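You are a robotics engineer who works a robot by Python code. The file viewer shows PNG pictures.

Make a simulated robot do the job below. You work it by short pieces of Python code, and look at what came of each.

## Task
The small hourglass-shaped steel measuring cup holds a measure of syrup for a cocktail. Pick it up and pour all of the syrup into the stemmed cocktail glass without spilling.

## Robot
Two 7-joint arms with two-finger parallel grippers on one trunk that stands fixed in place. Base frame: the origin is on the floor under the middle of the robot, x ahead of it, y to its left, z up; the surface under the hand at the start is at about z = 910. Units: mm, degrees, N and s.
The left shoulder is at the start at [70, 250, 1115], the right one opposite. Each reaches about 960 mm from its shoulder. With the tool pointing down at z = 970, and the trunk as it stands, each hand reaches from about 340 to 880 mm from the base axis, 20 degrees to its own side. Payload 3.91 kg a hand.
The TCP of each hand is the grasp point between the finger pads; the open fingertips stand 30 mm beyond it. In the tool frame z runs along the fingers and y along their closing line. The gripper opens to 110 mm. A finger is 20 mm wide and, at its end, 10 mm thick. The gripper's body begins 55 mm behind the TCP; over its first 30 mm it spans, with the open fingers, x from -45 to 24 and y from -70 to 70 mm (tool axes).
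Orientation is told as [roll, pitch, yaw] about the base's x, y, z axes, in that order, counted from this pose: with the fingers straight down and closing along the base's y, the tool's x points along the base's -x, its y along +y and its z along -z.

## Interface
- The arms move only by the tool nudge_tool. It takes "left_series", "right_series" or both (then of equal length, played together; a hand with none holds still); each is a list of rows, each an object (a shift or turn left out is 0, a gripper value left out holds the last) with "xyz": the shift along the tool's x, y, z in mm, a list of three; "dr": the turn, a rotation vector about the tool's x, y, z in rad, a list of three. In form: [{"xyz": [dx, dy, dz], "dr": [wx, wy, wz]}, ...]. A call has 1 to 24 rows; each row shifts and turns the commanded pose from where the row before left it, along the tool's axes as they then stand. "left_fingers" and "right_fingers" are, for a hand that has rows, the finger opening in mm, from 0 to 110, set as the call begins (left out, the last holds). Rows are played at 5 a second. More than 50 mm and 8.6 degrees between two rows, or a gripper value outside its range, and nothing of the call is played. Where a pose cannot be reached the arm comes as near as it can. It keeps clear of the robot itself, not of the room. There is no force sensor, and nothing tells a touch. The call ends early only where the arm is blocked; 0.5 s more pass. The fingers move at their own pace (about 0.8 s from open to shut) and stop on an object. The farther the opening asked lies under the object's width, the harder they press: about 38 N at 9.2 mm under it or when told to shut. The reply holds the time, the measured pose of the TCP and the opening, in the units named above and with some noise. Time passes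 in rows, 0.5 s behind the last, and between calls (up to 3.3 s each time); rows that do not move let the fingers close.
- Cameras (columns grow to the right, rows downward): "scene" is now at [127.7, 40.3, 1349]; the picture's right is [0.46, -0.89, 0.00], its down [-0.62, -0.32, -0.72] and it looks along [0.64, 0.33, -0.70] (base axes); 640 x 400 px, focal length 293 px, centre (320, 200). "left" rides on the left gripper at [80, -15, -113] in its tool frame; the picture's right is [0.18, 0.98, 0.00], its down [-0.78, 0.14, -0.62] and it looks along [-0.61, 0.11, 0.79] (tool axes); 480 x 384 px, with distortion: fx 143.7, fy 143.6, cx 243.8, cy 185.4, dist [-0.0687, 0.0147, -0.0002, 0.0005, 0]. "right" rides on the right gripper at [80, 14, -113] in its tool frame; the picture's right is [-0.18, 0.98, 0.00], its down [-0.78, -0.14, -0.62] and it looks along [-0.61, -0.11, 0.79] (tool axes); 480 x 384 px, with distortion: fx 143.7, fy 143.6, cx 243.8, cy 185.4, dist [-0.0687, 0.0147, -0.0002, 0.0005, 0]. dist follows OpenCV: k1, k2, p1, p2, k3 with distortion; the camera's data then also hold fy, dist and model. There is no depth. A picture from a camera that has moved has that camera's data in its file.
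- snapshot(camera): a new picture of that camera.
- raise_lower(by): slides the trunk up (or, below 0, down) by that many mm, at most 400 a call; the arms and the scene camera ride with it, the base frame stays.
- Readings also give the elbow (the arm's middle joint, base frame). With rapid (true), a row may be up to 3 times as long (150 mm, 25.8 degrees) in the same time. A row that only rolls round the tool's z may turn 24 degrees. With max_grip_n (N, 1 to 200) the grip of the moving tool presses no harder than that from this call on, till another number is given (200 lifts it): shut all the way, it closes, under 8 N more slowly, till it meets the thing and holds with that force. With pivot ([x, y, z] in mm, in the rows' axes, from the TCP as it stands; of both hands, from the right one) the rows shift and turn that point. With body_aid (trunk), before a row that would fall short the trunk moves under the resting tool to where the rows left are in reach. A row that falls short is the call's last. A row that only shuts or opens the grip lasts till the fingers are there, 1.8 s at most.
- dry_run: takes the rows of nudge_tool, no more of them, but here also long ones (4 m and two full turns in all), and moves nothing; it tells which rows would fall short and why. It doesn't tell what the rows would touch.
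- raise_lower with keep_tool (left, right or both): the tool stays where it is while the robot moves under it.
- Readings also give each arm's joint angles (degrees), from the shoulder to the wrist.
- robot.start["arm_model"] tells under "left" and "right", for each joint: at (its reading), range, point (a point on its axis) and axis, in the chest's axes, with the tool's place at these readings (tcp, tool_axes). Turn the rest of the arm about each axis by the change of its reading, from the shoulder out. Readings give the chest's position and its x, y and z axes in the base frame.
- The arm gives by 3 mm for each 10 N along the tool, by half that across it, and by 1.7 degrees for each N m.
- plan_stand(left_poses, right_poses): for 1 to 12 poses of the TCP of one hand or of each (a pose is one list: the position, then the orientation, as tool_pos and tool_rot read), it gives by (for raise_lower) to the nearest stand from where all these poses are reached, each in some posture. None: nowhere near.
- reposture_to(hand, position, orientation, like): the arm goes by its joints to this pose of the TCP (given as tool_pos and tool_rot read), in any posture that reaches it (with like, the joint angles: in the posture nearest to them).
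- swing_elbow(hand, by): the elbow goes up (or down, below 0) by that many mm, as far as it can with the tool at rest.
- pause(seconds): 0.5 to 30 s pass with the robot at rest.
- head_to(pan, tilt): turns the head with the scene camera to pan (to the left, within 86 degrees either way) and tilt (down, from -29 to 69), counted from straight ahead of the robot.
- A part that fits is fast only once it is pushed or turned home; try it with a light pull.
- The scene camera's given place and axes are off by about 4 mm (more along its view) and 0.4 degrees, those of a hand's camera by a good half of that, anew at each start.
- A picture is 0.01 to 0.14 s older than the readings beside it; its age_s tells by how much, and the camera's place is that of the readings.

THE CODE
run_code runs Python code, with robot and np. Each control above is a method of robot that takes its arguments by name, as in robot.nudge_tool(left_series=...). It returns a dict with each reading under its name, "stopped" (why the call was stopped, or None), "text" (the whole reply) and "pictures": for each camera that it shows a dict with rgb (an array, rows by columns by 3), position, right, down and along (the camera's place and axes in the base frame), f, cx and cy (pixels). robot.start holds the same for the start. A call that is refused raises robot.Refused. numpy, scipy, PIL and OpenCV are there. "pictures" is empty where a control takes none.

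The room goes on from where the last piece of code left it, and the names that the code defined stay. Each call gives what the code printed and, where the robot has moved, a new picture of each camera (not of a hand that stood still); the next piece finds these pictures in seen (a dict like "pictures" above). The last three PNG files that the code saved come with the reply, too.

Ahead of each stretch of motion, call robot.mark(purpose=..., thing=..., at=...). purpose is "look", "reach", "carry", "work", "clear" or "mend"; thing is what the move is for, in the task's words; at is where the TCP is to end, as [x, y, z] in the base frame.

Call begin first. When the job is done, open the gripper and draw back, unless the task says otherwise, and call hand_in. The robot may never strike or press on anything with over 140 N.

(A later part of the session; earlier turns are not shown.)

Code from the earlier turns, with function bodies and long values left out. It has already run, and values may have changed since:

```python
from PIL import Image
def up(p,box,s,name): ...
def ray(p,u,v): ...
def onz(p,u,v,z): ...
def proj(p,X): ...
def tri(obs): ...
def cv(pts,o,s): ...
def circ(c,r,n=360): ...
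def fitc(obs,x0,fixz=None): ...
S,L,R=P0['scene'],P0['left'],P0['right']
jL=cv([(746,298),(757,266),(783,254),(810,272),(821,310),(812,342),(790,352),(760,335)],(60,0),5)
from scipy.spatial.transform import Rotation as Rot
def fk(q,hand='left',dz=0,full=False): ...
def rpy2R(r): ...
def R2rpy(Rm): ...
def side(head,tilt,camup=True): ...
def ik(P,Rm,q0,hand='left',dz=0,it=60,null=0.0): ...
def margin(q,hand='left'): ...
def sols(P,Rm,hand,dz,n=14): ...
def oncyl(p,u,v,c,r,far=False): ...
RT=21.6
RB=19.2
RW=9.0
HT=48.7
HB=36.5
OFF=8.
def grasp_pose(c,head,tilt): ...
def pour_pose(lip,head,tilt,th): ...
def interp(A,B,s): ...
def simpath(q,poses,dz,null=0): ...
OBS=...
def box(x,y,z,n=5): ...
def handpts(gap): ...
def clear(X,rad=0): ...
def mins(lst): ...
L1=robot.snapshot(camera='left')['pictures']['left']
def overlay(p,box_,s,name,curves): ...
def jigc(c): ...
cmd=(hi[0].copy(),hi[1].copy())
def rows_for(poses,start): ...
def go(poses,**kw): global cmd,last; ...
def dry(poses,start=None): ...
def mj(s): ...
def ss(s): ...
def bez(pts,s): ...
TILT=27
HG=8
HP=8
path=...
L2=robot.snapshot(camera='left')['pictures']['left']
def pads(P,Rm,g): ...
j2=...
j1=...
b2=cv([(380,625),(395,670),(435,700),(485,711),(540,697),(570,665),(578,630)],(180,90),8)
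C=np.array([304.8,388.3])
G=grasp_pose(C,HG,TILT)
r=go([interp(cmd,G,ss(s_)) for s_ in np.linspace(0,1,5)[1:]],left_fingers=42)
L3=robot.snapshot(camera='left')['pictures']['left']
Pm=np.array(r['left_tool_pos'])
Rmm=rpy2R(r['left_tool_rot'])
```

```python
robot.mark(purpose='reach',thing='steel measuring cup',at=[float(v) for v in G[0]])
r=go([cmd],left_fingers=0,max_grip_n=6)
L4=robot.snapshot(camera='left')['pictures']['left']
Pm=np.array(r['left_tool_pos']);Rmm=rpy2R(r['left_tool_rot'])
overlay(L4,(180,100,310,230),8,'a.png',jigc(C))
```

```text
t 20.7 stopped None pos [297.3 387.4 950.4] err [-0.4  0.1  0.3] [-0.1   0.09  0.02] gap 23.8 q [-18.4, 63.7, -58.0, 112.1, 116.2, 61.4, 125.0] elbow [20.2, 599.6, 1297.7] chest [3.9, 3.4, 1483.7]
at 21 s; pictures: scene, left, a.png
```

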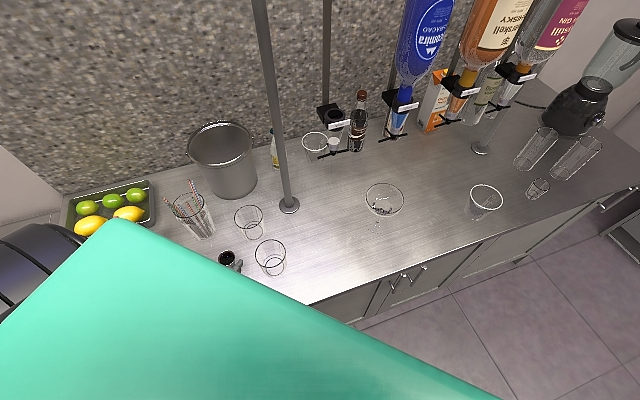

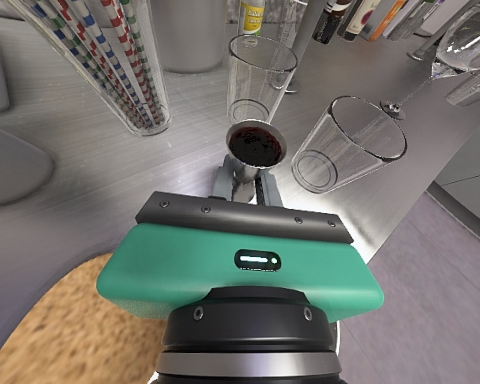

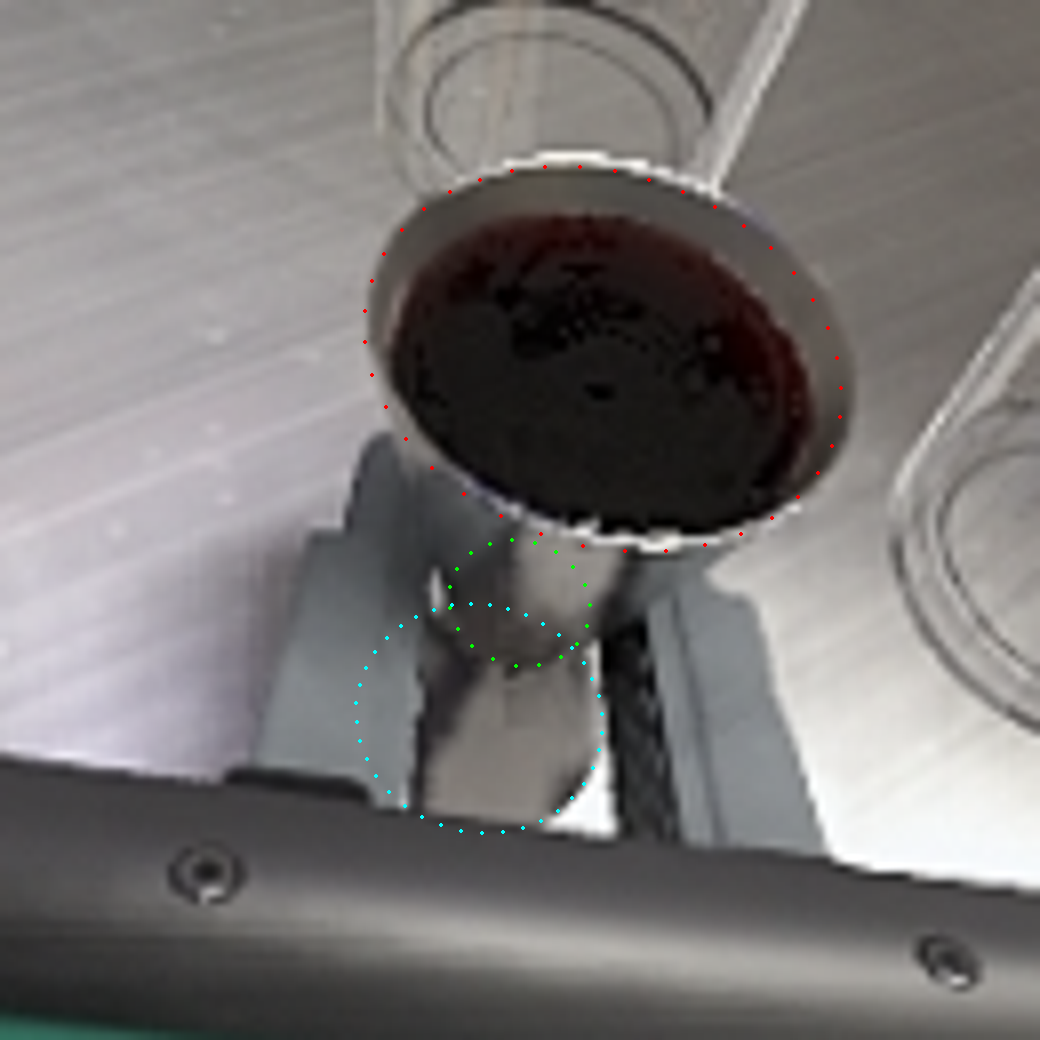

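```python
GC=np.array([616.5,70.2,1050.]);GR=51.
overlay(L1,(305,65,385,140),10,'a.png',[(circ(GC,GR,60),'red'),(circ([GC[0],GC[1],911],3,10),'cyan')])
overlay(L2,(355,15,480,125),8,'b.png',[(circ(GC,GR,60),'red'),(circ([GC[0],GC[1],911],3,10),'cyan')])
# jigger surface in the tool frame
zs=np.linspace(-HB,HT,30);rs=np.where(zs<0,RW+(RB-RW)*(-zs/HB),RW+(RT-RW)*zs/HT)
JW=np.vstack([circ([0,0,z],r_,25) for z,r_ in zip(zs,rs)])
JT=JW@side(0,TILT)+[0,0,OFF]
h=np.radians(HP);RTV=np.array([np.sin(h),-np.cos(h),0]);FW=np.array([np.cos(h),np.sin(h),0])
p0=pour_pose(GC-8*RTV+[0,0,97],HP,TILT,0)
ctrl=[G[0],G[0]+[0,0,90],G[0]+[0,0,200],G[0]+[20,-15,185],p0[0]+[-130,130,10],p0[0]]
dense=np.array([bez(ctrl,s_) for s_ in np.linspace(0,1,600)]);al=np.r_[0,np.cumsum(np.linalg.norm(np.diff(dense,axis=0),axis=1))]
def along(dense,al,s_): return np.array([np.interp(s_*al[-1],al,dense[:,i]) for i in range(3)])
carry=[(along(dense,al,ss(s_)),G[1]) for s_ in np.linspace(0,1,24)[1:]]
print(al[-1],p0[0]);X=np.array([G[0],G[0]]+[c[0] for c in carry]+[p0[0]])
print('acc',(np.diff(X,2,axis=0)/0.04).round().tolist())
ob=OBS.pop('jig',None);OBS['coupe']=(GC[0],GC[1],52,1051)
print('hand',mins([clear(p+handpts(24)@Rm.T) for p,Rm in carry]));print('jigger',mins([clear(p+JT@Rm.T) for p,Rm in carry[3:]]))
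print(dry(carry))
```

```text
554.6026871877423 [ 605.32179373   98.51990171 1101.931924  ]
acc [[0.0, -0.0, 76.0], [0.0, -0.0, 144.0], [1.0, -1.0, 130.0], [4.0, -3.0, 116.0], [12.0, -10.0, 102.0], [31.0, -27.0, 86.0], [82.0, -71.0, 57.0], [192.0, -171.0, -51.0], [227.0, -209.0, -267.0], [90.0, -89.0, -246.0], [22.0, -26.0, -120.0], [2.0, -8.0, -56.0], [-8.0, 3.0, -26.0], [-18.0, 12.0, -11.0], [-27.0, 21.0, -2.0], [-37.0, 31.0, 4.0], [-46.0, 40.0, 7.0], [-56.0, 50.0, 8.0], [-65.0, 60.0, 9.0], [-74.0, 70.0, 9.0], [-83.0, 81.0, 9.0], [-92.0, 91.0, 8.0], [-102.0, 101.0, 8.0], [-54.0, 54.0, 4.0]]
hand {'g1': 43, 'g2': 63, 'post': 99, 'straw': 72, 'shaker': 128, 'coast': 8, 'bucket': 169, 'coupe': 28, 'mug': 342, 'kettle': 481, 'top': 20}
jigger {'g1': 51, 'g2': 65, 'post': 111, 'straw': 83, 'shaker': 177, 'coast': 79, 'bucket': 184, 'coupe': 10, 'mug': 496, 'kettle': 594, 'top': 44}
every row is in reach
at 24 s; pictures: scene, a.png, b.png
```

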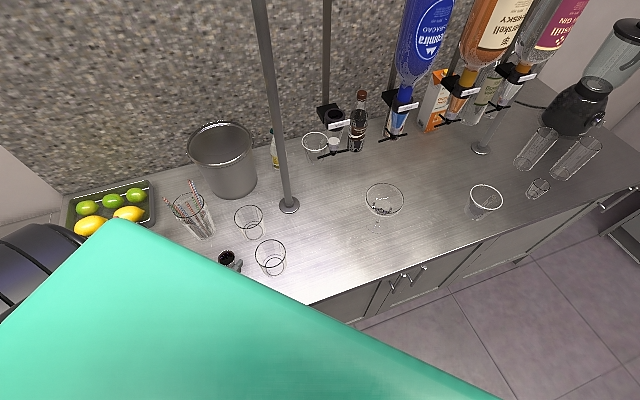

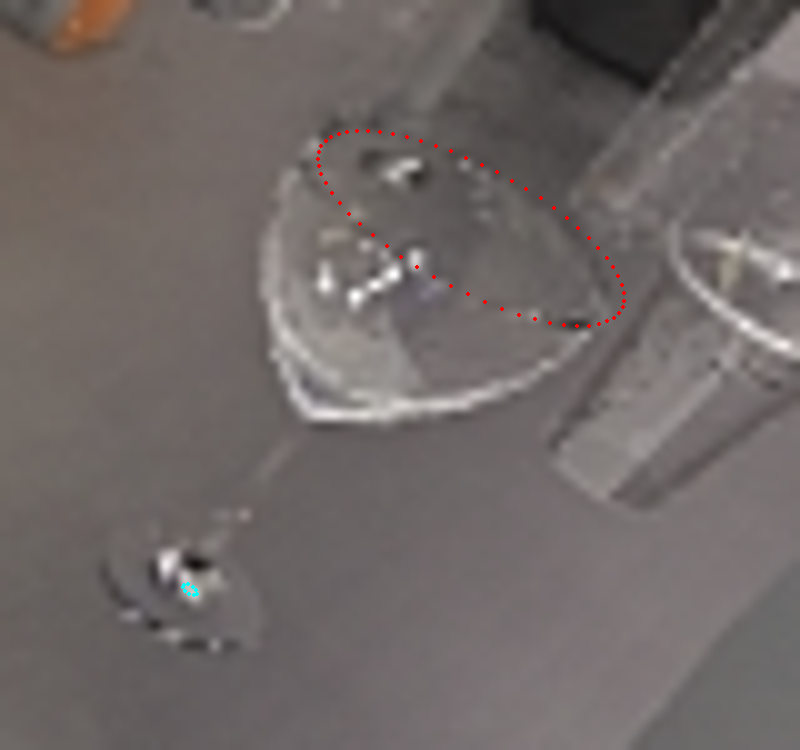

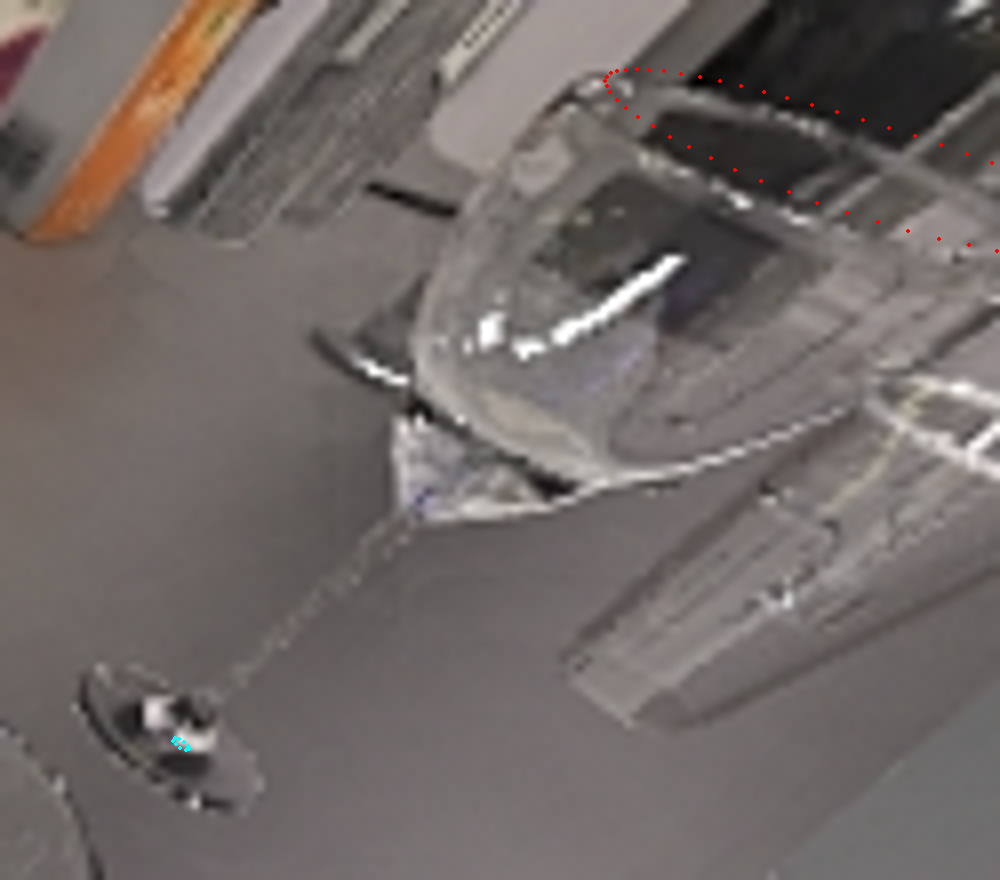

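```python
robot.mark(purpose='carry',thing='steel measuring cup with syrup',at=[float(v) for v in p0[0]])
r=go([cmd]+carry,left_fingers=0,max_grip_n=22)
L5=robot.snapshot(camera='left')['pictures']['left'];S5=robot.snapshot(camera='scene')['pictures']['scene']
def jig_in_hand(r):
    P=np.array(r['left_tool_pos']);Rm=rpy2R(r['left_tool_rot']);B=side(0,TILT)
    return [((circ([0,0,z],r_,40)@B+[0,0,OFF])@Rm.T+P,col) for z,r_,col in [(HT,RT,'red'),(-HB,RB,'cyan')]]
overlay(L5,(170,90,340,240),6,'a.png',jig_in_hand(r)+[(circ(GC,GR,60),'lime')])
overlay(S5,(320,140,440,260),8,'b.png',jig_in_hand(r)+[(circ(GC,GR,60),'lime')])
```

```text
t 29.5 stopped None pos [ 606.9   97.8 1101.7] err [ 1.6 -0.7 -0.2] [0.04 0.01 0.29] gap 23.3 q [24.2, 21.7, -56.5, 105.0, 153.9, 74.3, 70.5] elbow [234.4, 382.6, 1144.7] chest [5.8, 0.9, 1484.2]
at 30 s; pictures: scene, left, a.png, b.png
```

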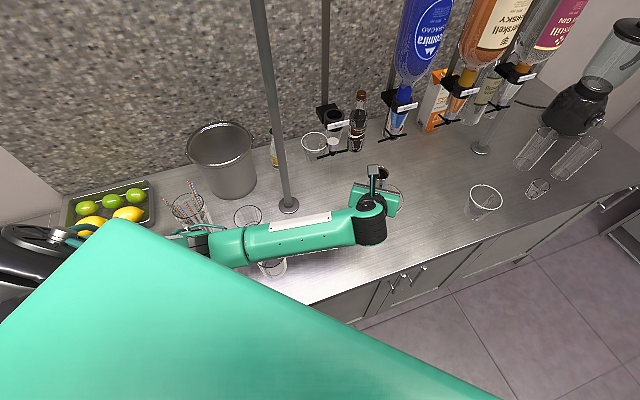

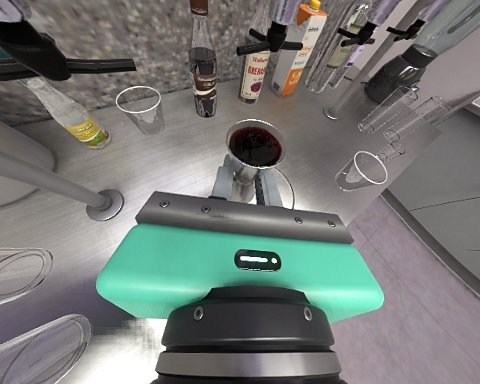

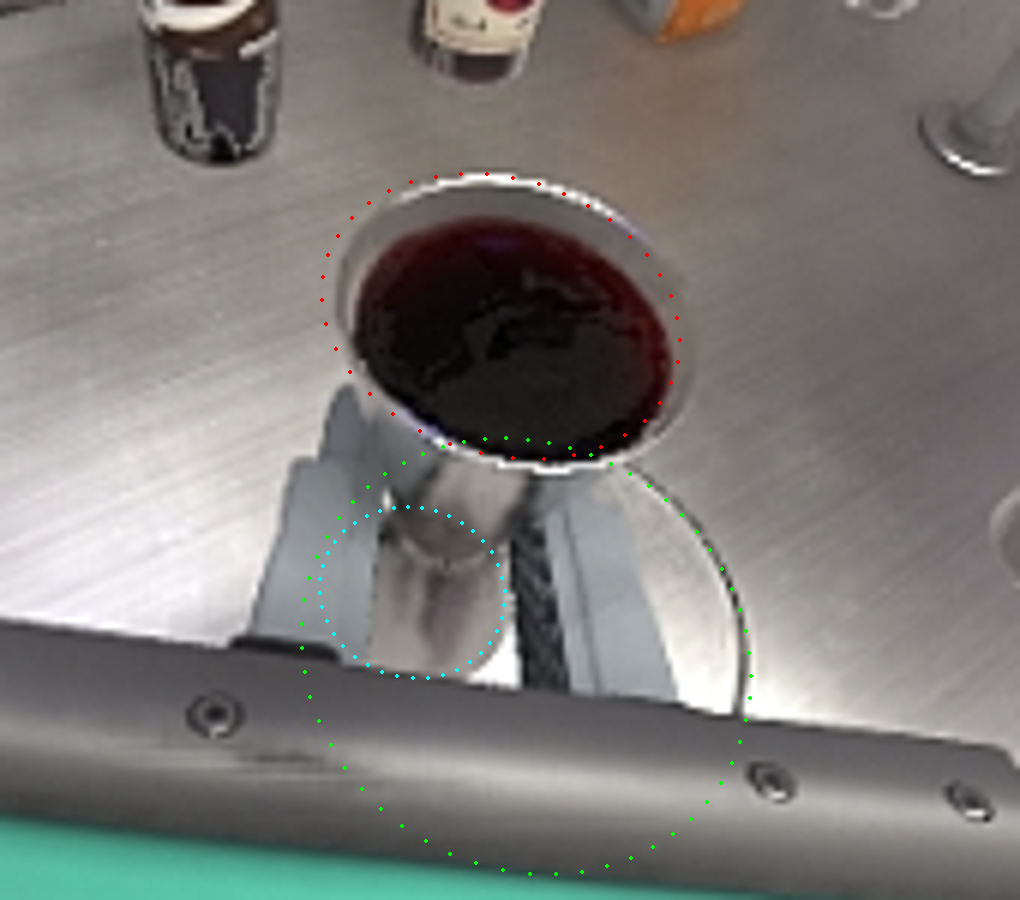

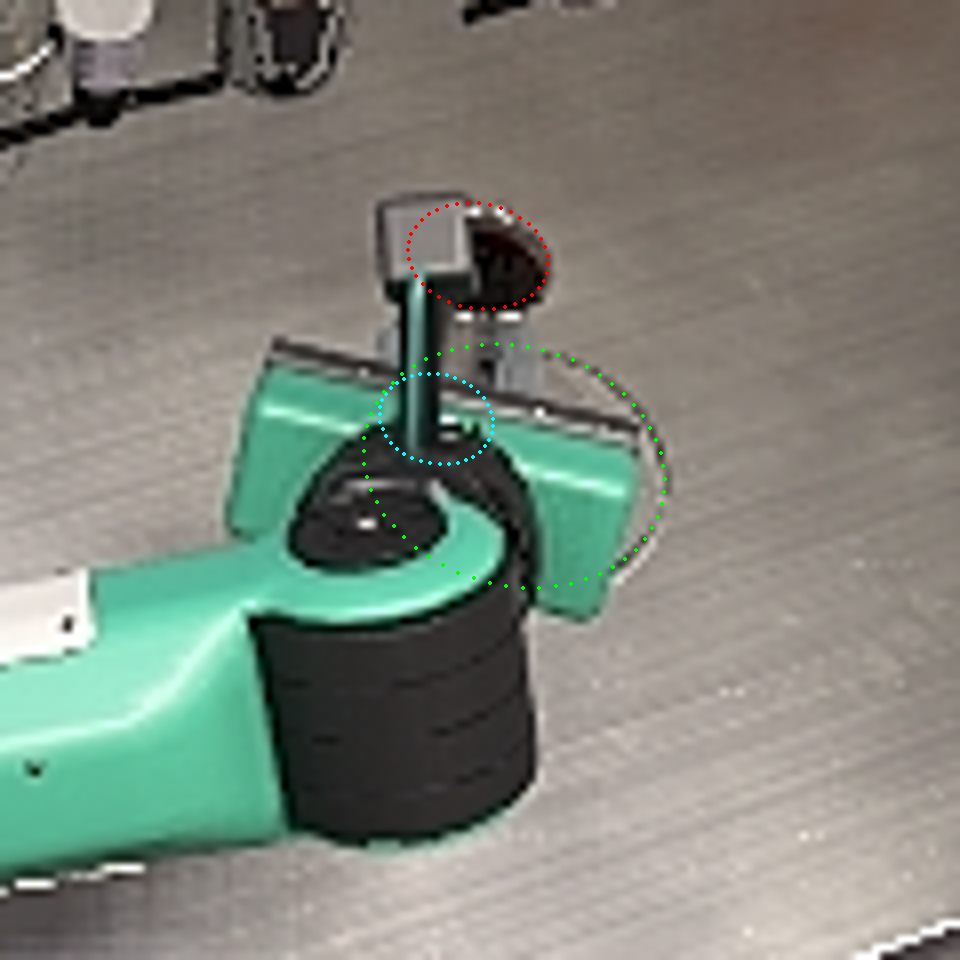

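```python
def handpts2(gap):
    g=gap/2
    return np.vstack([box((-10,10),(g,g+10),(0,30),6),box((-10,10),(-g-10,-g),(0,30),6),box((-12,12),(g,g+16),(-55,5),7),box((-12,12),(-g-16,-g),(-55,5),7),box((-45,25),(-62,62),(-100,-55),12),box((-45,45),(-45,45),(-230,-100)),box((60,105),(-35,5),(-140,-98),4)])
ALLP=np.vstack([handpts2(24),JT])
def pour2(phi,beta,lip):
    b=np.radians(beta);a=FW*np.cos(b)-np.array([0,0,np.sin(b)])
    Q=Rot.from_rotvec(a*np.radians(phi)).as_matrix();Rm=Q@side(HP,TILT);ax=Q[:,2]
    dn=np.array([0,0,-1.])+ax*ax[2];dn=dn/np.linalg.norm(dn) if phi>0.01 else RTV
    w=lip-(ax*HT+dn*RT);return (w-OFF*Rm[:,2],Rm),np.degrees(np.arccos(ax[2]))
def cclear(pose):
    X=pose[0]+ALLP@pose[1].T;d=np.hypot(X[:,0]-GC[0],X[:,1]-GC[1])-52.5;h=X[:,2]-1049
    return np.where((d<0)&(h<0),np.maximum(d,h),np.hypot(np.maximum(d,0),np.maximum(h,0))).min()
for beta in (0,15,22):
  for lat,fw in ((-8,-4),(-14,-8)):
    row=[]
    for phi in range(0,156,10):
        for hh in range(10,110,2):
            ps,tl=pour2(phi,beta,GC+lat*RTV+fw*FW+[0,0,hh])
            if cclear(ps)>=11: break
        row.append((round(tl),hh))
    print(beta,lat,fw,row)
```

```text
0 -8 -4 [(0, 96), (10, 94), (20, 90), (30, 84), (40, 64), (50, 54), (60, 52), (70, 52), (80, 52), (90, 52), (100, 52), (110, 50), (120, 46), (130, 42), (140, 34), (150, 26)]
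0 -14 -8 [(0, 96), (10, 94), (20, 90), (30, 82), (40, 62), (50, 52), (60, 48), (70, 50), (80, 50), (90, 52), (100, 50), (110, 48), (120, 42), (130, 30), (140, 22), (150, 18)]
15 -8 -4 [(0, 96), (10, 94), (19, 90), (29, 84), (39, 68), (48, 56), (58, 46), (67, 36), (77, 32), (86, 22), (95, 14), (105, 10), (114, 10), (122, 10), (130, 10), (138, 10)]
15 -14 -8 [(0, 96), (10, 94), (19, 90), (29, 84), (39, 64), (48, 54), (58, 42), (67, 34), (77, 26), (86, 20), (95, 14), (105, 10), (114, 10), (122, 10), (130, 10), (138, 10)]
22 -8 -4 [(0, 96), (9, 94), (19, 92), (28, 86), (37, 74), (46, 60), (55, 48), (64, 40), (73, 32), (82, 26), (91, 18), (99, 12), (107, 10), (114, 10), (121, 10), (127, 10)]
22 -14 -8 [(0, 96), (9, 94), (19, 92), (28, 84), (37, 66), (46, 58), (55, 46), (64, 38), (73, 30), (82, 24), (91, 16), (99, 10), (107, 10), (114, 10), (121, 10), (127, 10)]
at 30 s; pictures: none, as the robot has not moved
```

```python
up(L5,(0,0,400,120),3,'a.png')
up(S,(320,30,480,90),7,'b.png')
from scipy.interpolate import PchipInterpolator
HH=PchipInterpolator([0,10,20,30,40,50,60,70,80,90,100,115,150],[97,95.5,92,85,73,60,49,40,33,27,23,20,20])
BETA=14
def pp(phi):
    k=ss(min(1,phi/50));return pour2(phi,BETA,GC+(-8-4*k)*RTV-6*k*FW+[0,0,float(HH(phi))])
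ud=np.array([1,-1,0])/2**.5
TAP=np.vstack([np.array(c)+np.outer(np.linspace(-45,45,19),ud)+[0,0,-4] for c in [(608,226,1166),(722.5,104,1168)]]+[circ([c[0],c[1],z],r_,12) for c in [(608,226),(722.5,104)] for z,r_ in ((1145,6),(1170,14),(1200,18),(1240,25),(1280,45))])
CH=np.array(r['chest position']);CA=np.array(r['chest axes']).T;q=np.array(r['left_joint angles'])
for phi in range(0,151,10):
    ps,tl=pp(phi);X=ps[0]+ALLP@ps[1].T;q,e=ik(*ps,q);pts=fk(q,full=True)[2]
    ca=clear(np.linspace(pts[3],pts[5],20),70)
    print(phi,round(tl),ps[0].round(),'coupe',round(cclear(ps)),'tap',round(np.linalg.norm(X[:,None]-TAP[None],axis=2).min()),'arm g1',round(ca['g1']),'top',round(ca['top']),q.round(),pts[3].round(),pts[5].round())
```

```text
0 0 [ 605.   99. 1102.] coupe 13 tap 67 arm g1 90 top 165 [ 24.  22. -56. 105. 154.  74.  70.] [ 237.  384. 1145.] [ 438.   75. 1188.]
10 10 [ 604.  106. 1105.] coupe 13 tap 66 arm g1 96 top 174 [ 26.  23. -59. 105. 155.  77.  63.] [ 248.  392. 1154.] [ 437.   76. 1190.]
20 19 [ 603.  114. 1107.] coupe 13 tap 67 arm g1 101 top 182 [ 28.  24. -62. 105. 155.  80.  56.] [ 257.  399. 1162.] [ 436.   76. 1190.]
30 29 [ 601.  121. 1106.] coupe 13 tap 69 arm g1 106 top 190 [ 30.  25. -65. 105. 154.  83.  49.] [ 266.  405. 1170.] [ 435.   76. 1187.]
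40 39 [ 600.  126. 1102.] coupe 17 tap 69 arm g1 108 top 197 [ 32.  26. -68. 104. 153.  85.  42.] [ 274.  409. 1177.] [ 434.   75. 1178.]
50 48 [ 600.  130. 1097.] coupe 17 tap 71 arm g1 106 top 188 [ 34.  26. -71. 103. 152.  87.  35.] [ 282.  411. 1184.] [ 434.   73. 1168.]
60 58 [ 602.  131. 1094.] coupe 17 tap 70 arm g1 105 top 180 [ 36.  27. -74. 102. 151.  88.  28.] [ 291.  411. 1191.] [ 434.   71. 1160.]
70 68 [ 603.  132. 1094.] coupe 16 tap 67 arm g1 105 top 173 [ 38.  26. -78. 101. 151.  90.  21.] [ 300.  410. 1197.] [ 434.   68. 1153.]
80 77 [ 605.  131. 1095.] coupe 13 tap 63 arm g1 106 top 167 [ 40.  26. -81. 100. 150.  92.  14.] [ 310.  409. 1205.] [ 435.   64. 1147.]
90 87 [ 607.  128. 1098.] coupe 15 tap 59 arm g1 108 top 162 [ 42.  26. -84.  99. 149.  93.   6.] [ 320.  406. 1212.] [ 435.   61. 1142.]
100 96 [ 608.  124. 1101.] coupe 17 tap 55 arm g1 110 top 159 [ 44.  26. -87.  98. 149.  94.  -1.] [ 331.  404. 1220.] [ 434.   57. 1139.]
110 105 [ 609.  119. 1105.] coupe 19 tap 55 arm g1 114 top 156 [ 46.  25. -90.  97. 148.  95.  -9.] [ 341.  400. 1229.] [ 434.   54. 1136.]
120 114 [ 610.  113. 1111.] coupe 21 tap 58 arm g1 118 top 155 [ 49.  25. -94.  97. 148.  96. -17.] [ 351.  397. 1238.] [ 433.   51. 1135.]
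130 123 [ 611.  106. 1115.] coupe 21 tap 52 arm g1 122 top 154 [ 51.  24. -97.  97. 148.  97. -25.] [ 361.  394. 1247.] [ 431.   48. 1134.]
140 132 [ 611.   99. 1119.] coupe 21 tap 51 arm g1 126 top 152 [  53.   23. -100.   97.  148.   98.  -33.] [ 370.  390. 1257.] [ 429.   46. 1132.]
150 139 [ 610.   92. 1121.] coupe 21 tap 53 arm g1 130 top 150 [  55.   23. -103.   97.  148.   98.  -41.] [ 379.  386. 1266.] [ 426.   45. 1130.]
at 30 s; pictures: a.png, b.png
```

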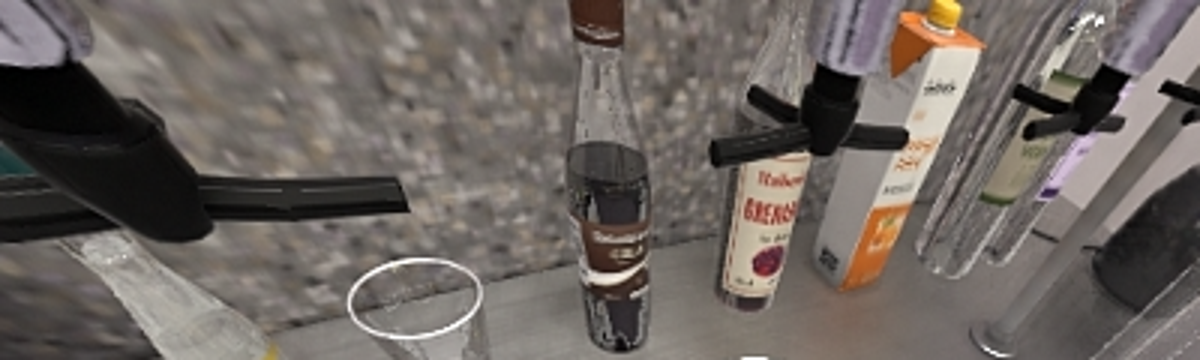

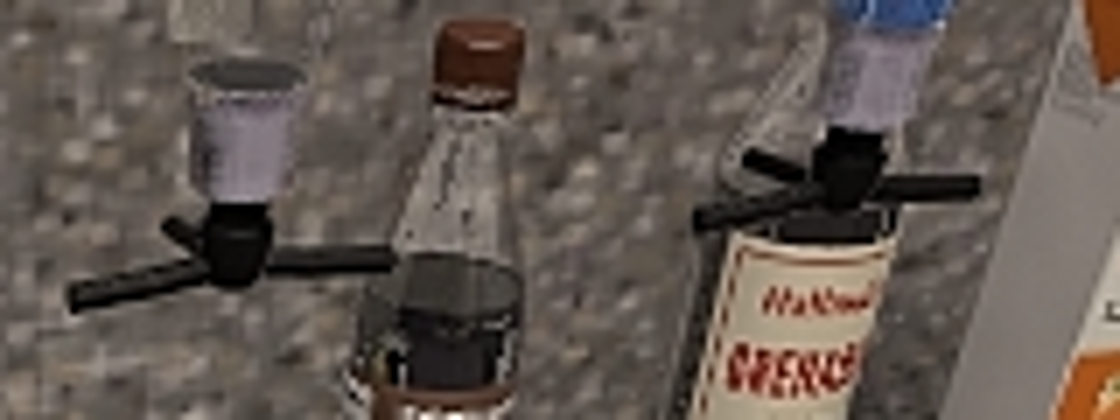

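```python
inc=[2,4,5.5]+[6]*9+[6.5,7,7.5,8,8.3,8.3,8.3,8.3,7.5,6,4,2]
phis=np.cumsum(inc);pour=[pp(f)[0] for f in phis]
t=dry(pour);print(t,phis[-1],pp(phis[-1])[1])
if t.startswith('every'):
    robot.mark(purpose='work',thing='pour the syrup into the stemmed cocktail glass',at=[float(v) for v in pour[-1][0]])
    r=go(pour)
    L6=robot.snapshot(camera='left')['pictures']['left'];S6=robot.snapshot(camera='scene')['pictures']['scene']
    up(L6,(160,40,360,240),5,'a.png');up(S6,(320,140,440,260),8,'b.png')
```

```text
every row is in reach 147.2 137.1254528953225
t 38.0 stopped None pos [ 611.3   93.  1121.2] err [ 1.1 -0.9  0.4] [ 0.05  0.18 -0.31] gap 23.2 q [45.9, 23.7, -90.9, 97.2, 140.5, 92.7, -46.1] elbow [340.3, 390.5, 1223.8] chest [6.0, 0.8, 1484.4]
at 38 s; pictures: scene, left, a.png, b.png
```

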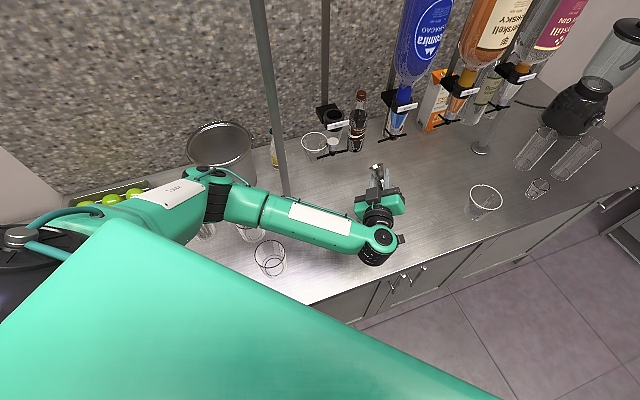

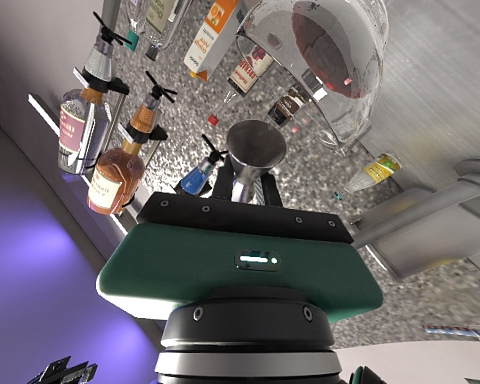

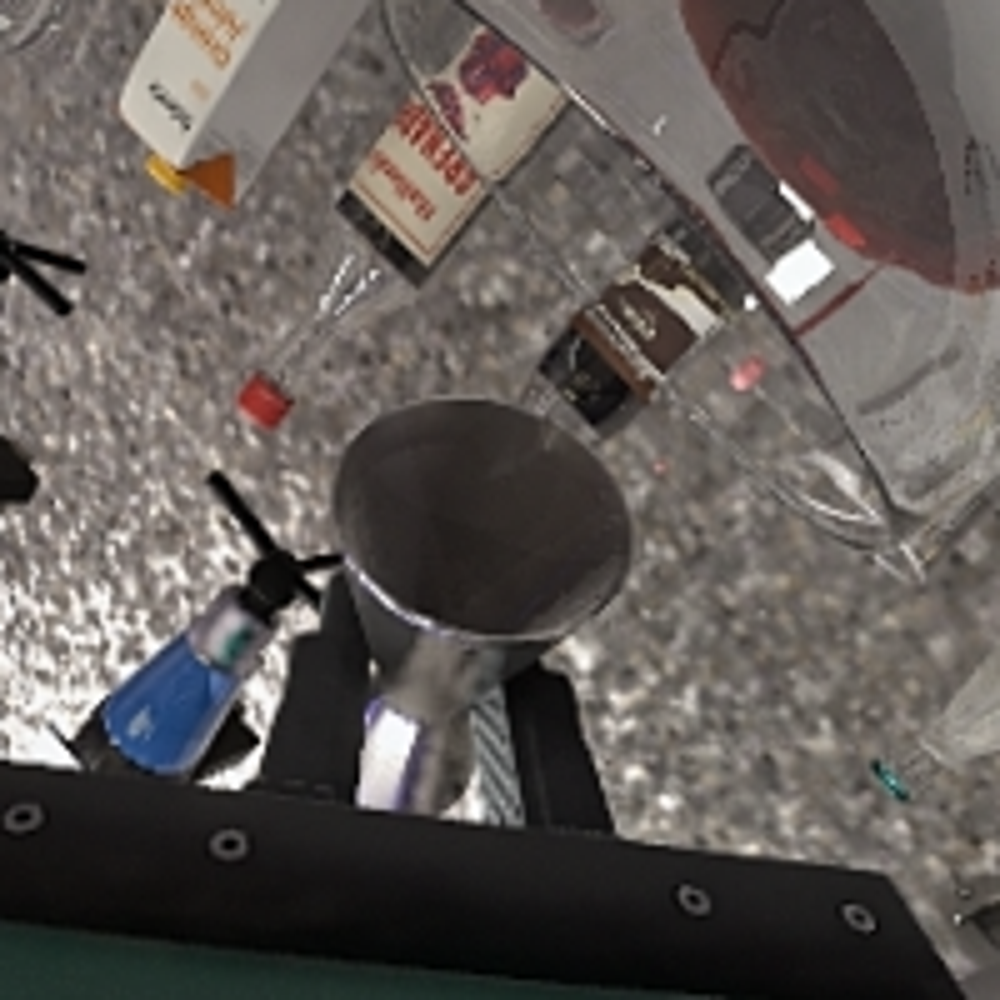

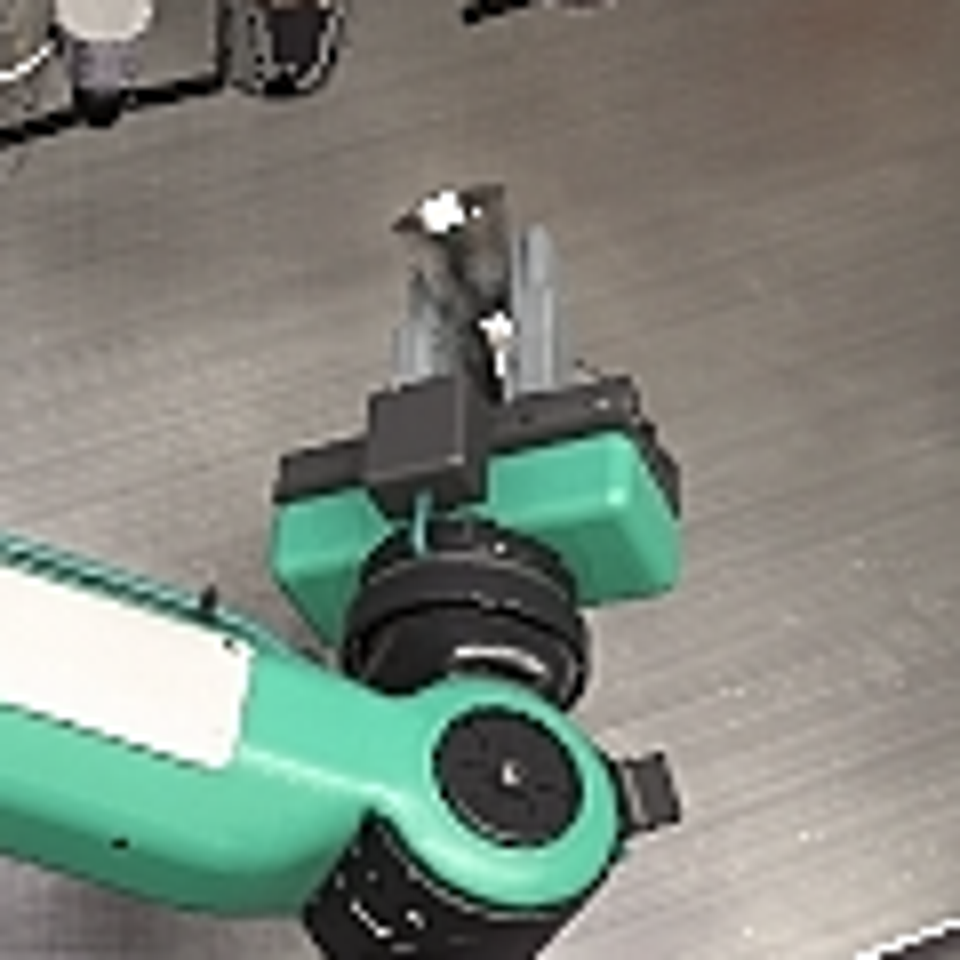

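```python
robot.mark(purpose='work',thing='let the last syrup drain into the cocktail glass',at=[float(v) for v in pour[-1][0]])
r=robot.pause(seconds=3);print(r['t'])
L7=robot.snapshot(camera='left')['pictures']['left']
up(L7,(200,0,400,200),5,'a.png')
im=np.clip((L7['rgb'][105:185,215:305]/255.)**0.55*255,0,255).astype(np.uint8);Image.fromarray(im).resize((900,800),Image.BICUBIC).save('b.png')
```

```text
41.1
at 41 s; pictures: scene, a.png, b.png
```

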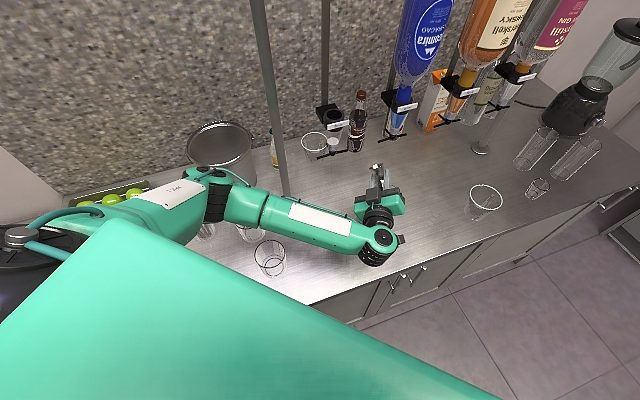

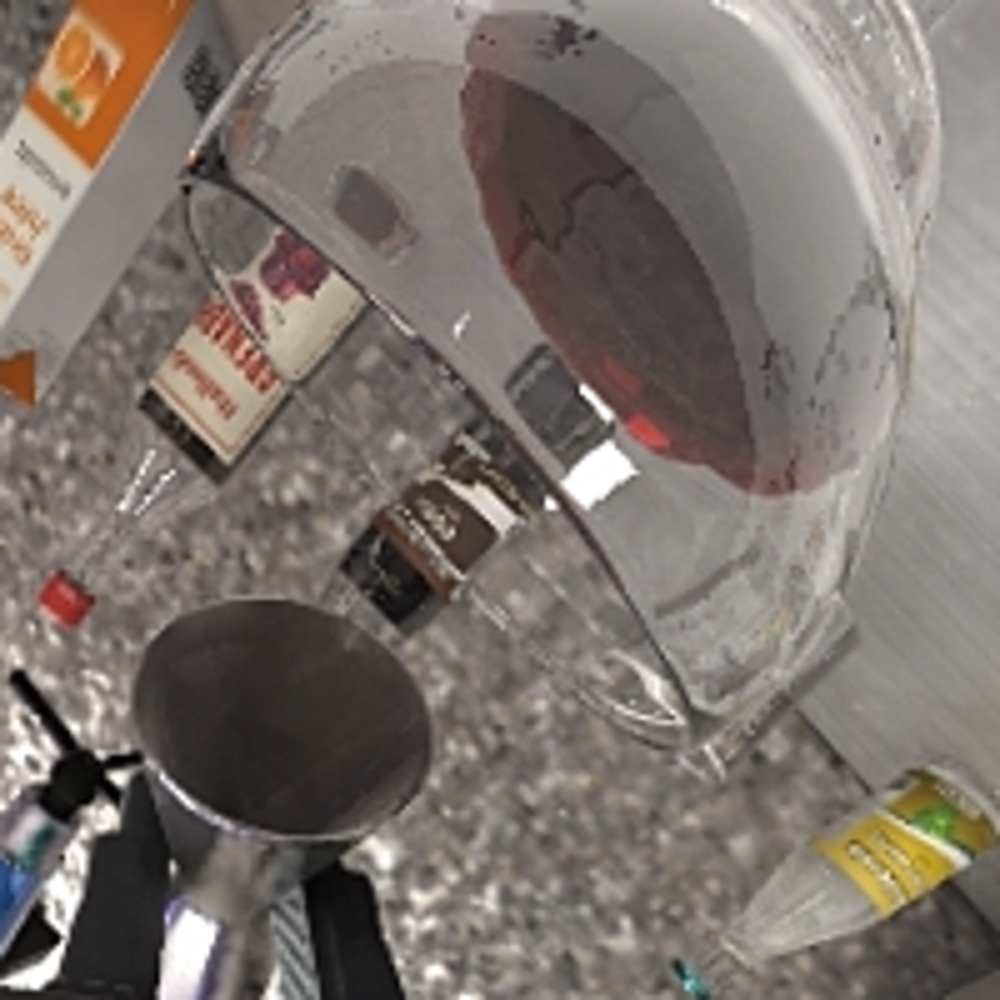

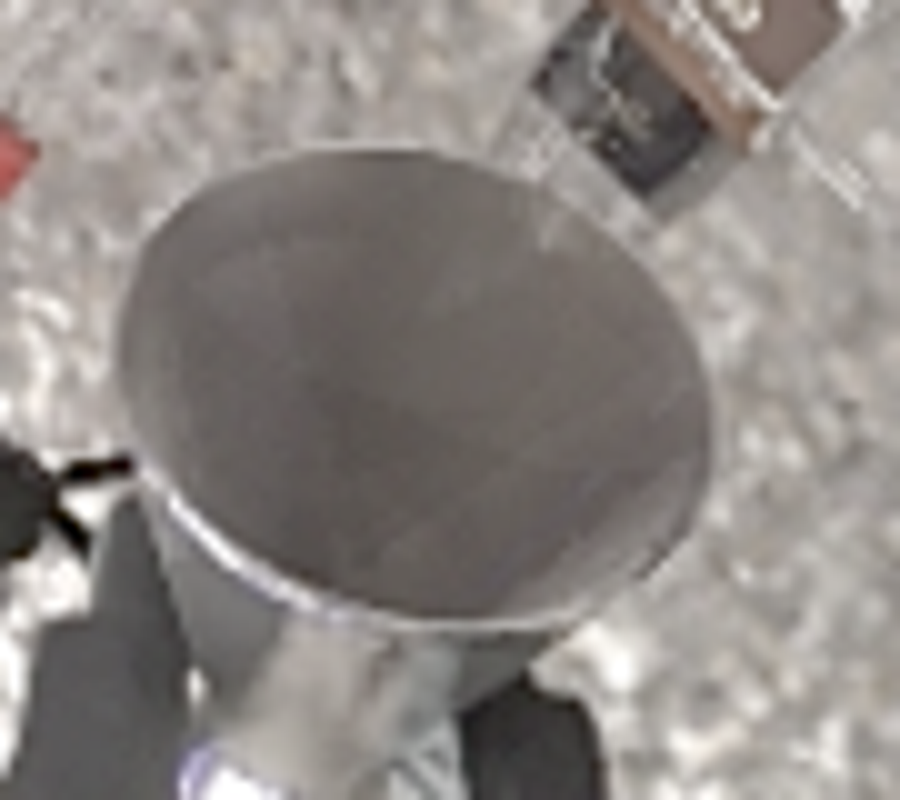

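```python
inc2=np.array([3,6.5]+[8.4]*14+[8,6,4,2.1]);inc2*=phis[-1]/inc2.sum()
ph2=np.r_[np.maximum(phis[-1]-np.cumsum(inc2),0),np.zeros(4)];ph2[19:]=0
above=G[0]+[8,-6,115]
back=[]
for i,f in enumerate(ph2):
    ps=pp(f)[0];k=ss(np.clip((i-8)/15,0,1))
    lift=np.array([0,0,25.])*np.sin(np.pi*np.clip((i-2)/21,0,1))
    back.append((ps[0]+k*(above-p0[0])+lift,ps[1]))
X=np.array([cmd[0]]+[b[0] for b in back]);print(np.linalg.norm(np.diff(X,axis=0),axis=1).round(),inc2.max())
m1=mins([clear(p+ALLP@Rm.T) for p,Rm in back]);print(m1)
tp=min(np.linalg.norm((p+ALLP@Rm.T)[:,None]-TAP[None],axis=2).min() for p,Rm in back);print('tap',tp,[round(cclear(b)) for b in back])
t=dry(back);print(t)
if t.startswith('every') and min(m1.values())>14 and tp>35:
    robot.mark(purpose='carry',thing='empty steel measuring cup back to its place',at=[float(v) for v in G[0]])
    r=go(back)
    L8=robot.snapshot(camera='left')['pictures']['left'];S8=robot.snapshot(camera='scene')['pictures']['scene']
    overlay(L8,(120,20,480,260),3,'a.png',jig_in_hand(r));up(S8,(320,140,440,260),8,'b.png')
```

```text
[ 2.  5.  7.  6.  5.  5.  4.  3.  3.  7. 16. 23. 29. 32. 34. 36. 37. 37.
 36. 34. 30. 23. 16.  7.] 8.399999999999999
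{'g1': 40, 'g2': 57, 'post': 93, 'straw': 77, 'shaker': 142, 'coast': 120, 'bucket': 171, 'coupe': 19, 'mug': 371, 'kettle': 490, 'top': 115}
tap 39.321739679575145 [21, 21, 21, 25, 23, 21, 21, 23, 28, 36, 43, 52, 69, 92, 120, 150, 182, 215, 249, 281, 309, 332, 346, 351]
every row is in reach
t 46.2 stopped None pos [ 306.4  380.5 1066. ] err [ 0.7 -0.8  0.9] [ 0.06  0.21 -0.12] gap 22.7 q [-32.7, 73.8, -41.0, 131.6, 124.5, 64.3, 115.5] elbow [15.5, 629.9, 1372.1] chest [4.0, 2.9, 1483.9]
at 46 s; pictures: scene, left, a.png, b.png
```

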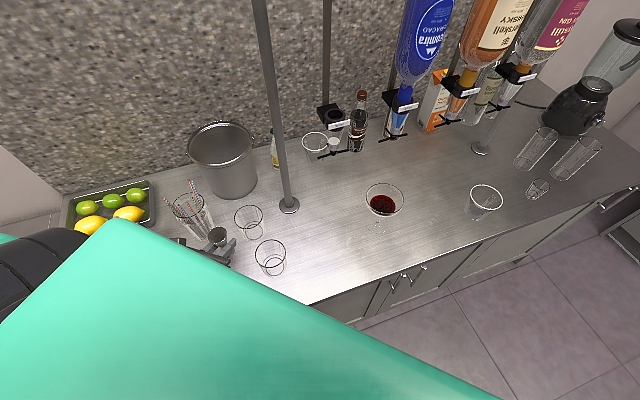

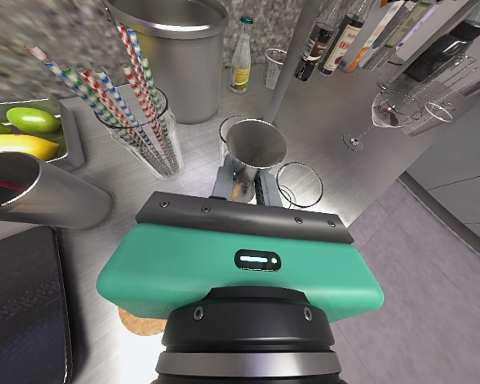

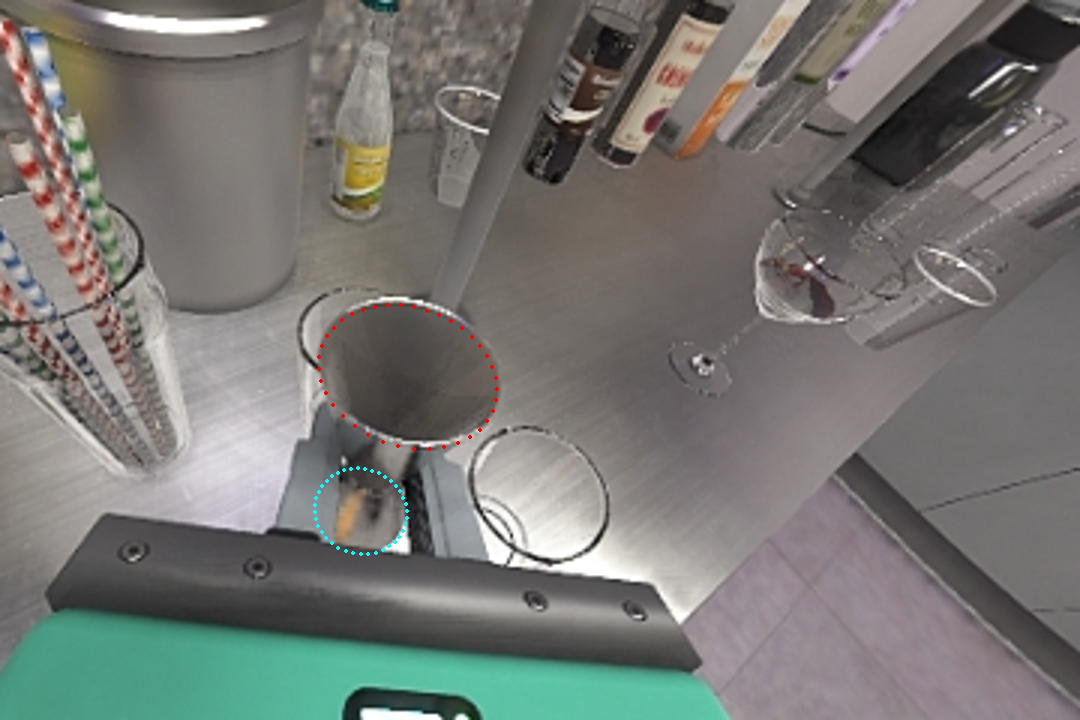

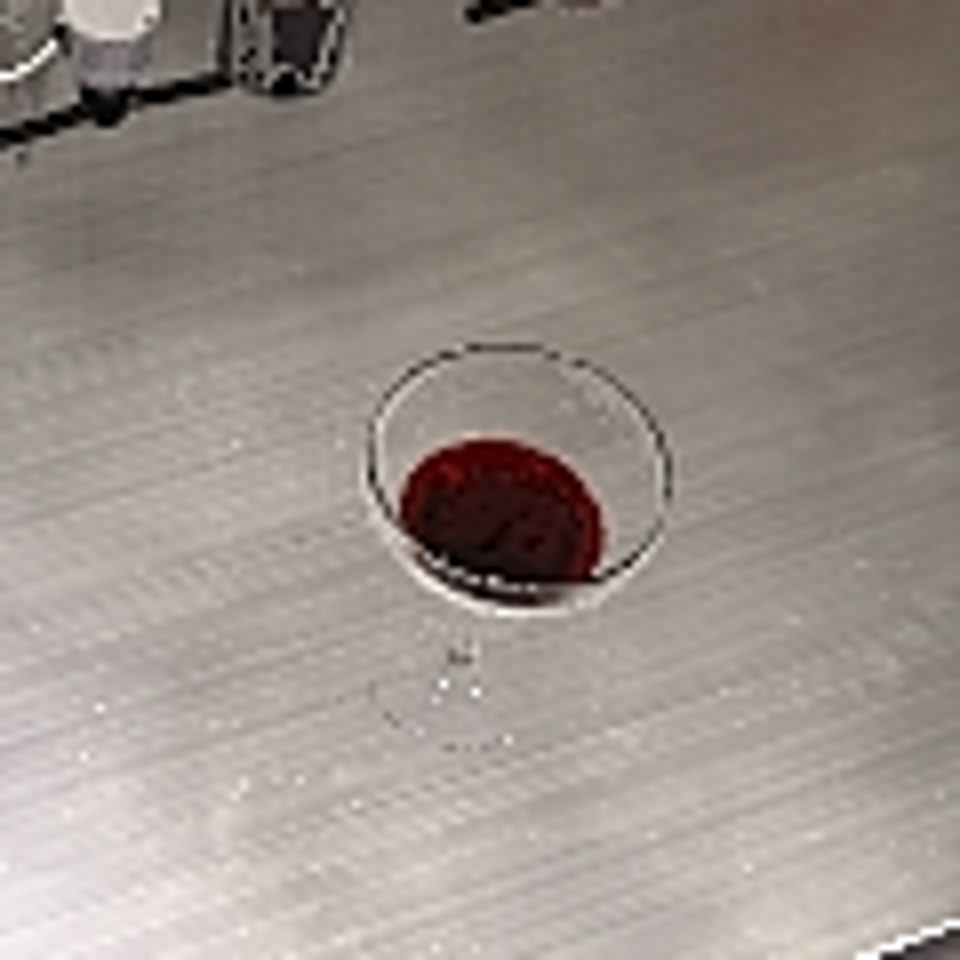

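```python
end=G[0]+[0,0,-0.3]
down=[(bez([cmd[0],G[0]+[0,0,80],end],mj(s_)),G[1]) for s_ in np.linspace(0,1,11)[1:]]
robot.mark(purpose='carry',thing='empty steel measuring cup back to its place',at=[float(v) for v in end])
r=go(down)
L9=robot.snapshot(camera='left')['pictures']['left']
overlay(L9,(180,100,310,230),8,'a.png',jigc(C))
```

```text
t 48.7 stopped None pos [297.  388.  951.3] err [-0.7  0.7  1.5] [0.11 0.22 0.17] gap 22.7 q [-28.1, 60.2, -45.1, 112.1, 114.0, 55.9, 121.8] elbow [-16.9, 591.7, 1295.7] chest [3.7, 3.1, 1484.4]
at 49 s; pictures: scene, left, a.png
```

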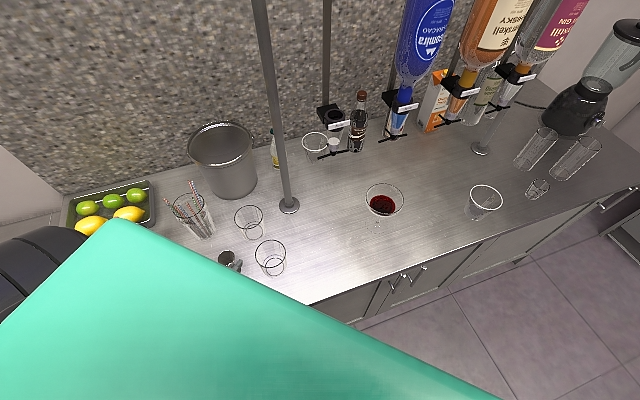

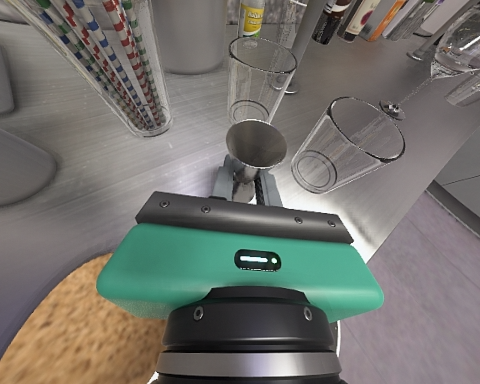

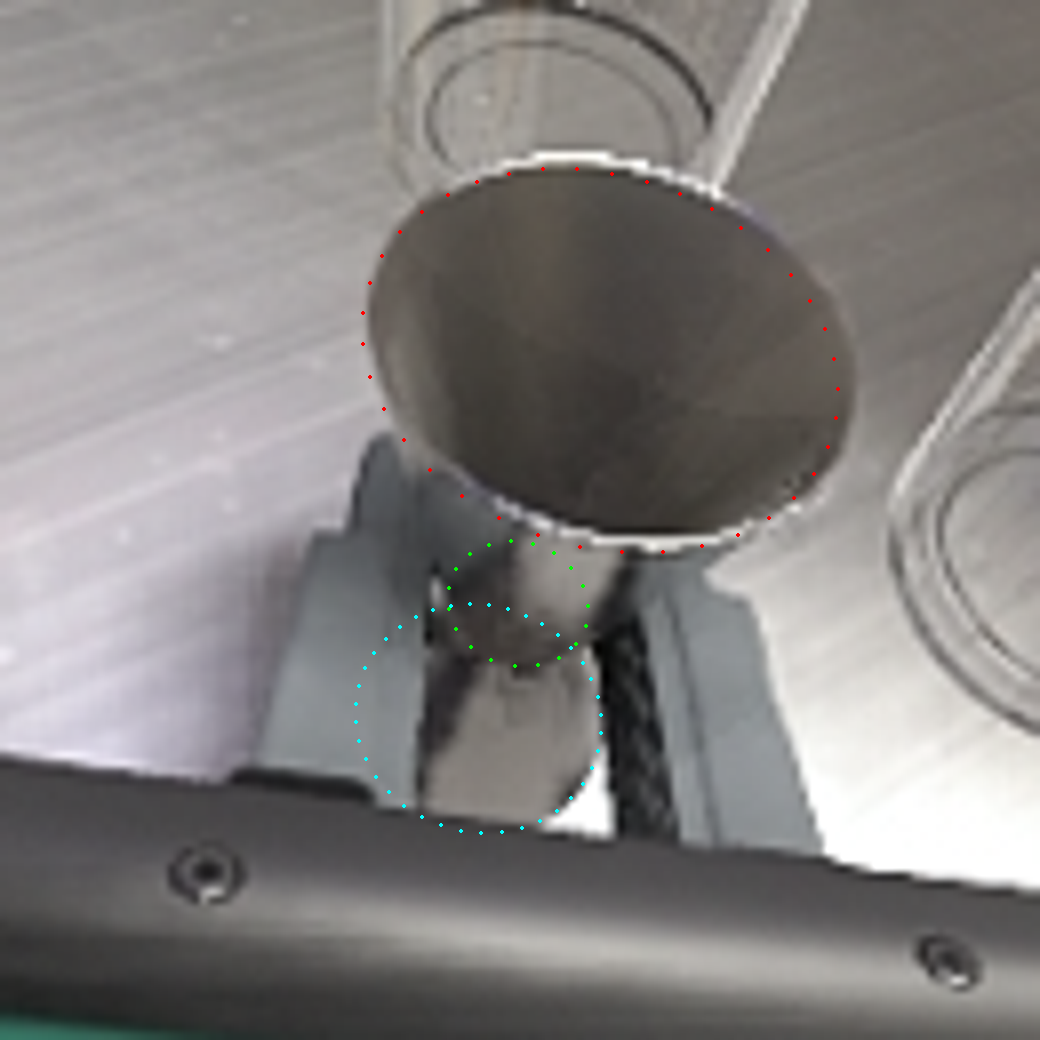

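```python
z=G[1][:,2];fin=np.array([195.,372,1070])
ret=[(bez([cmd[0],cmd[0]-70*z,cmd[0]-115*z,fin],ss(s_)),G[1]) for s_ in np.linspace(0,1,9)[1:]]
robot.mark(purpose='clear',thing='steel measuring cup',at=[float(v) for v in fin])
r=go([cmd,cmd,cmd]+ret,left_fingers=70)
L10=robot.snapshot(camera='left')['pictures']['left'];S10=robot.snapshot(camera='scene')['pictures']['scene']
overlay(L10,(100,0,460,240),3,'a.png',jigc(C));up(S10,(150,110,530,310),3,'b.png')
```

```text
t 51.7 stopped None pos [ 196.6  372.  1070.4] err [1.6 0.  0.4] [0.08 0.11 0.08] gap 70.2 q [-46.1, 74.4, -47.5, 133.0, 107.2, 75.1, 123.1] elbow [-7.3, 631.3, 1393.3] chest [3.6, 3.1, 1484.4]
at 52 s; pictures: scene, left, a.png, b.png
```

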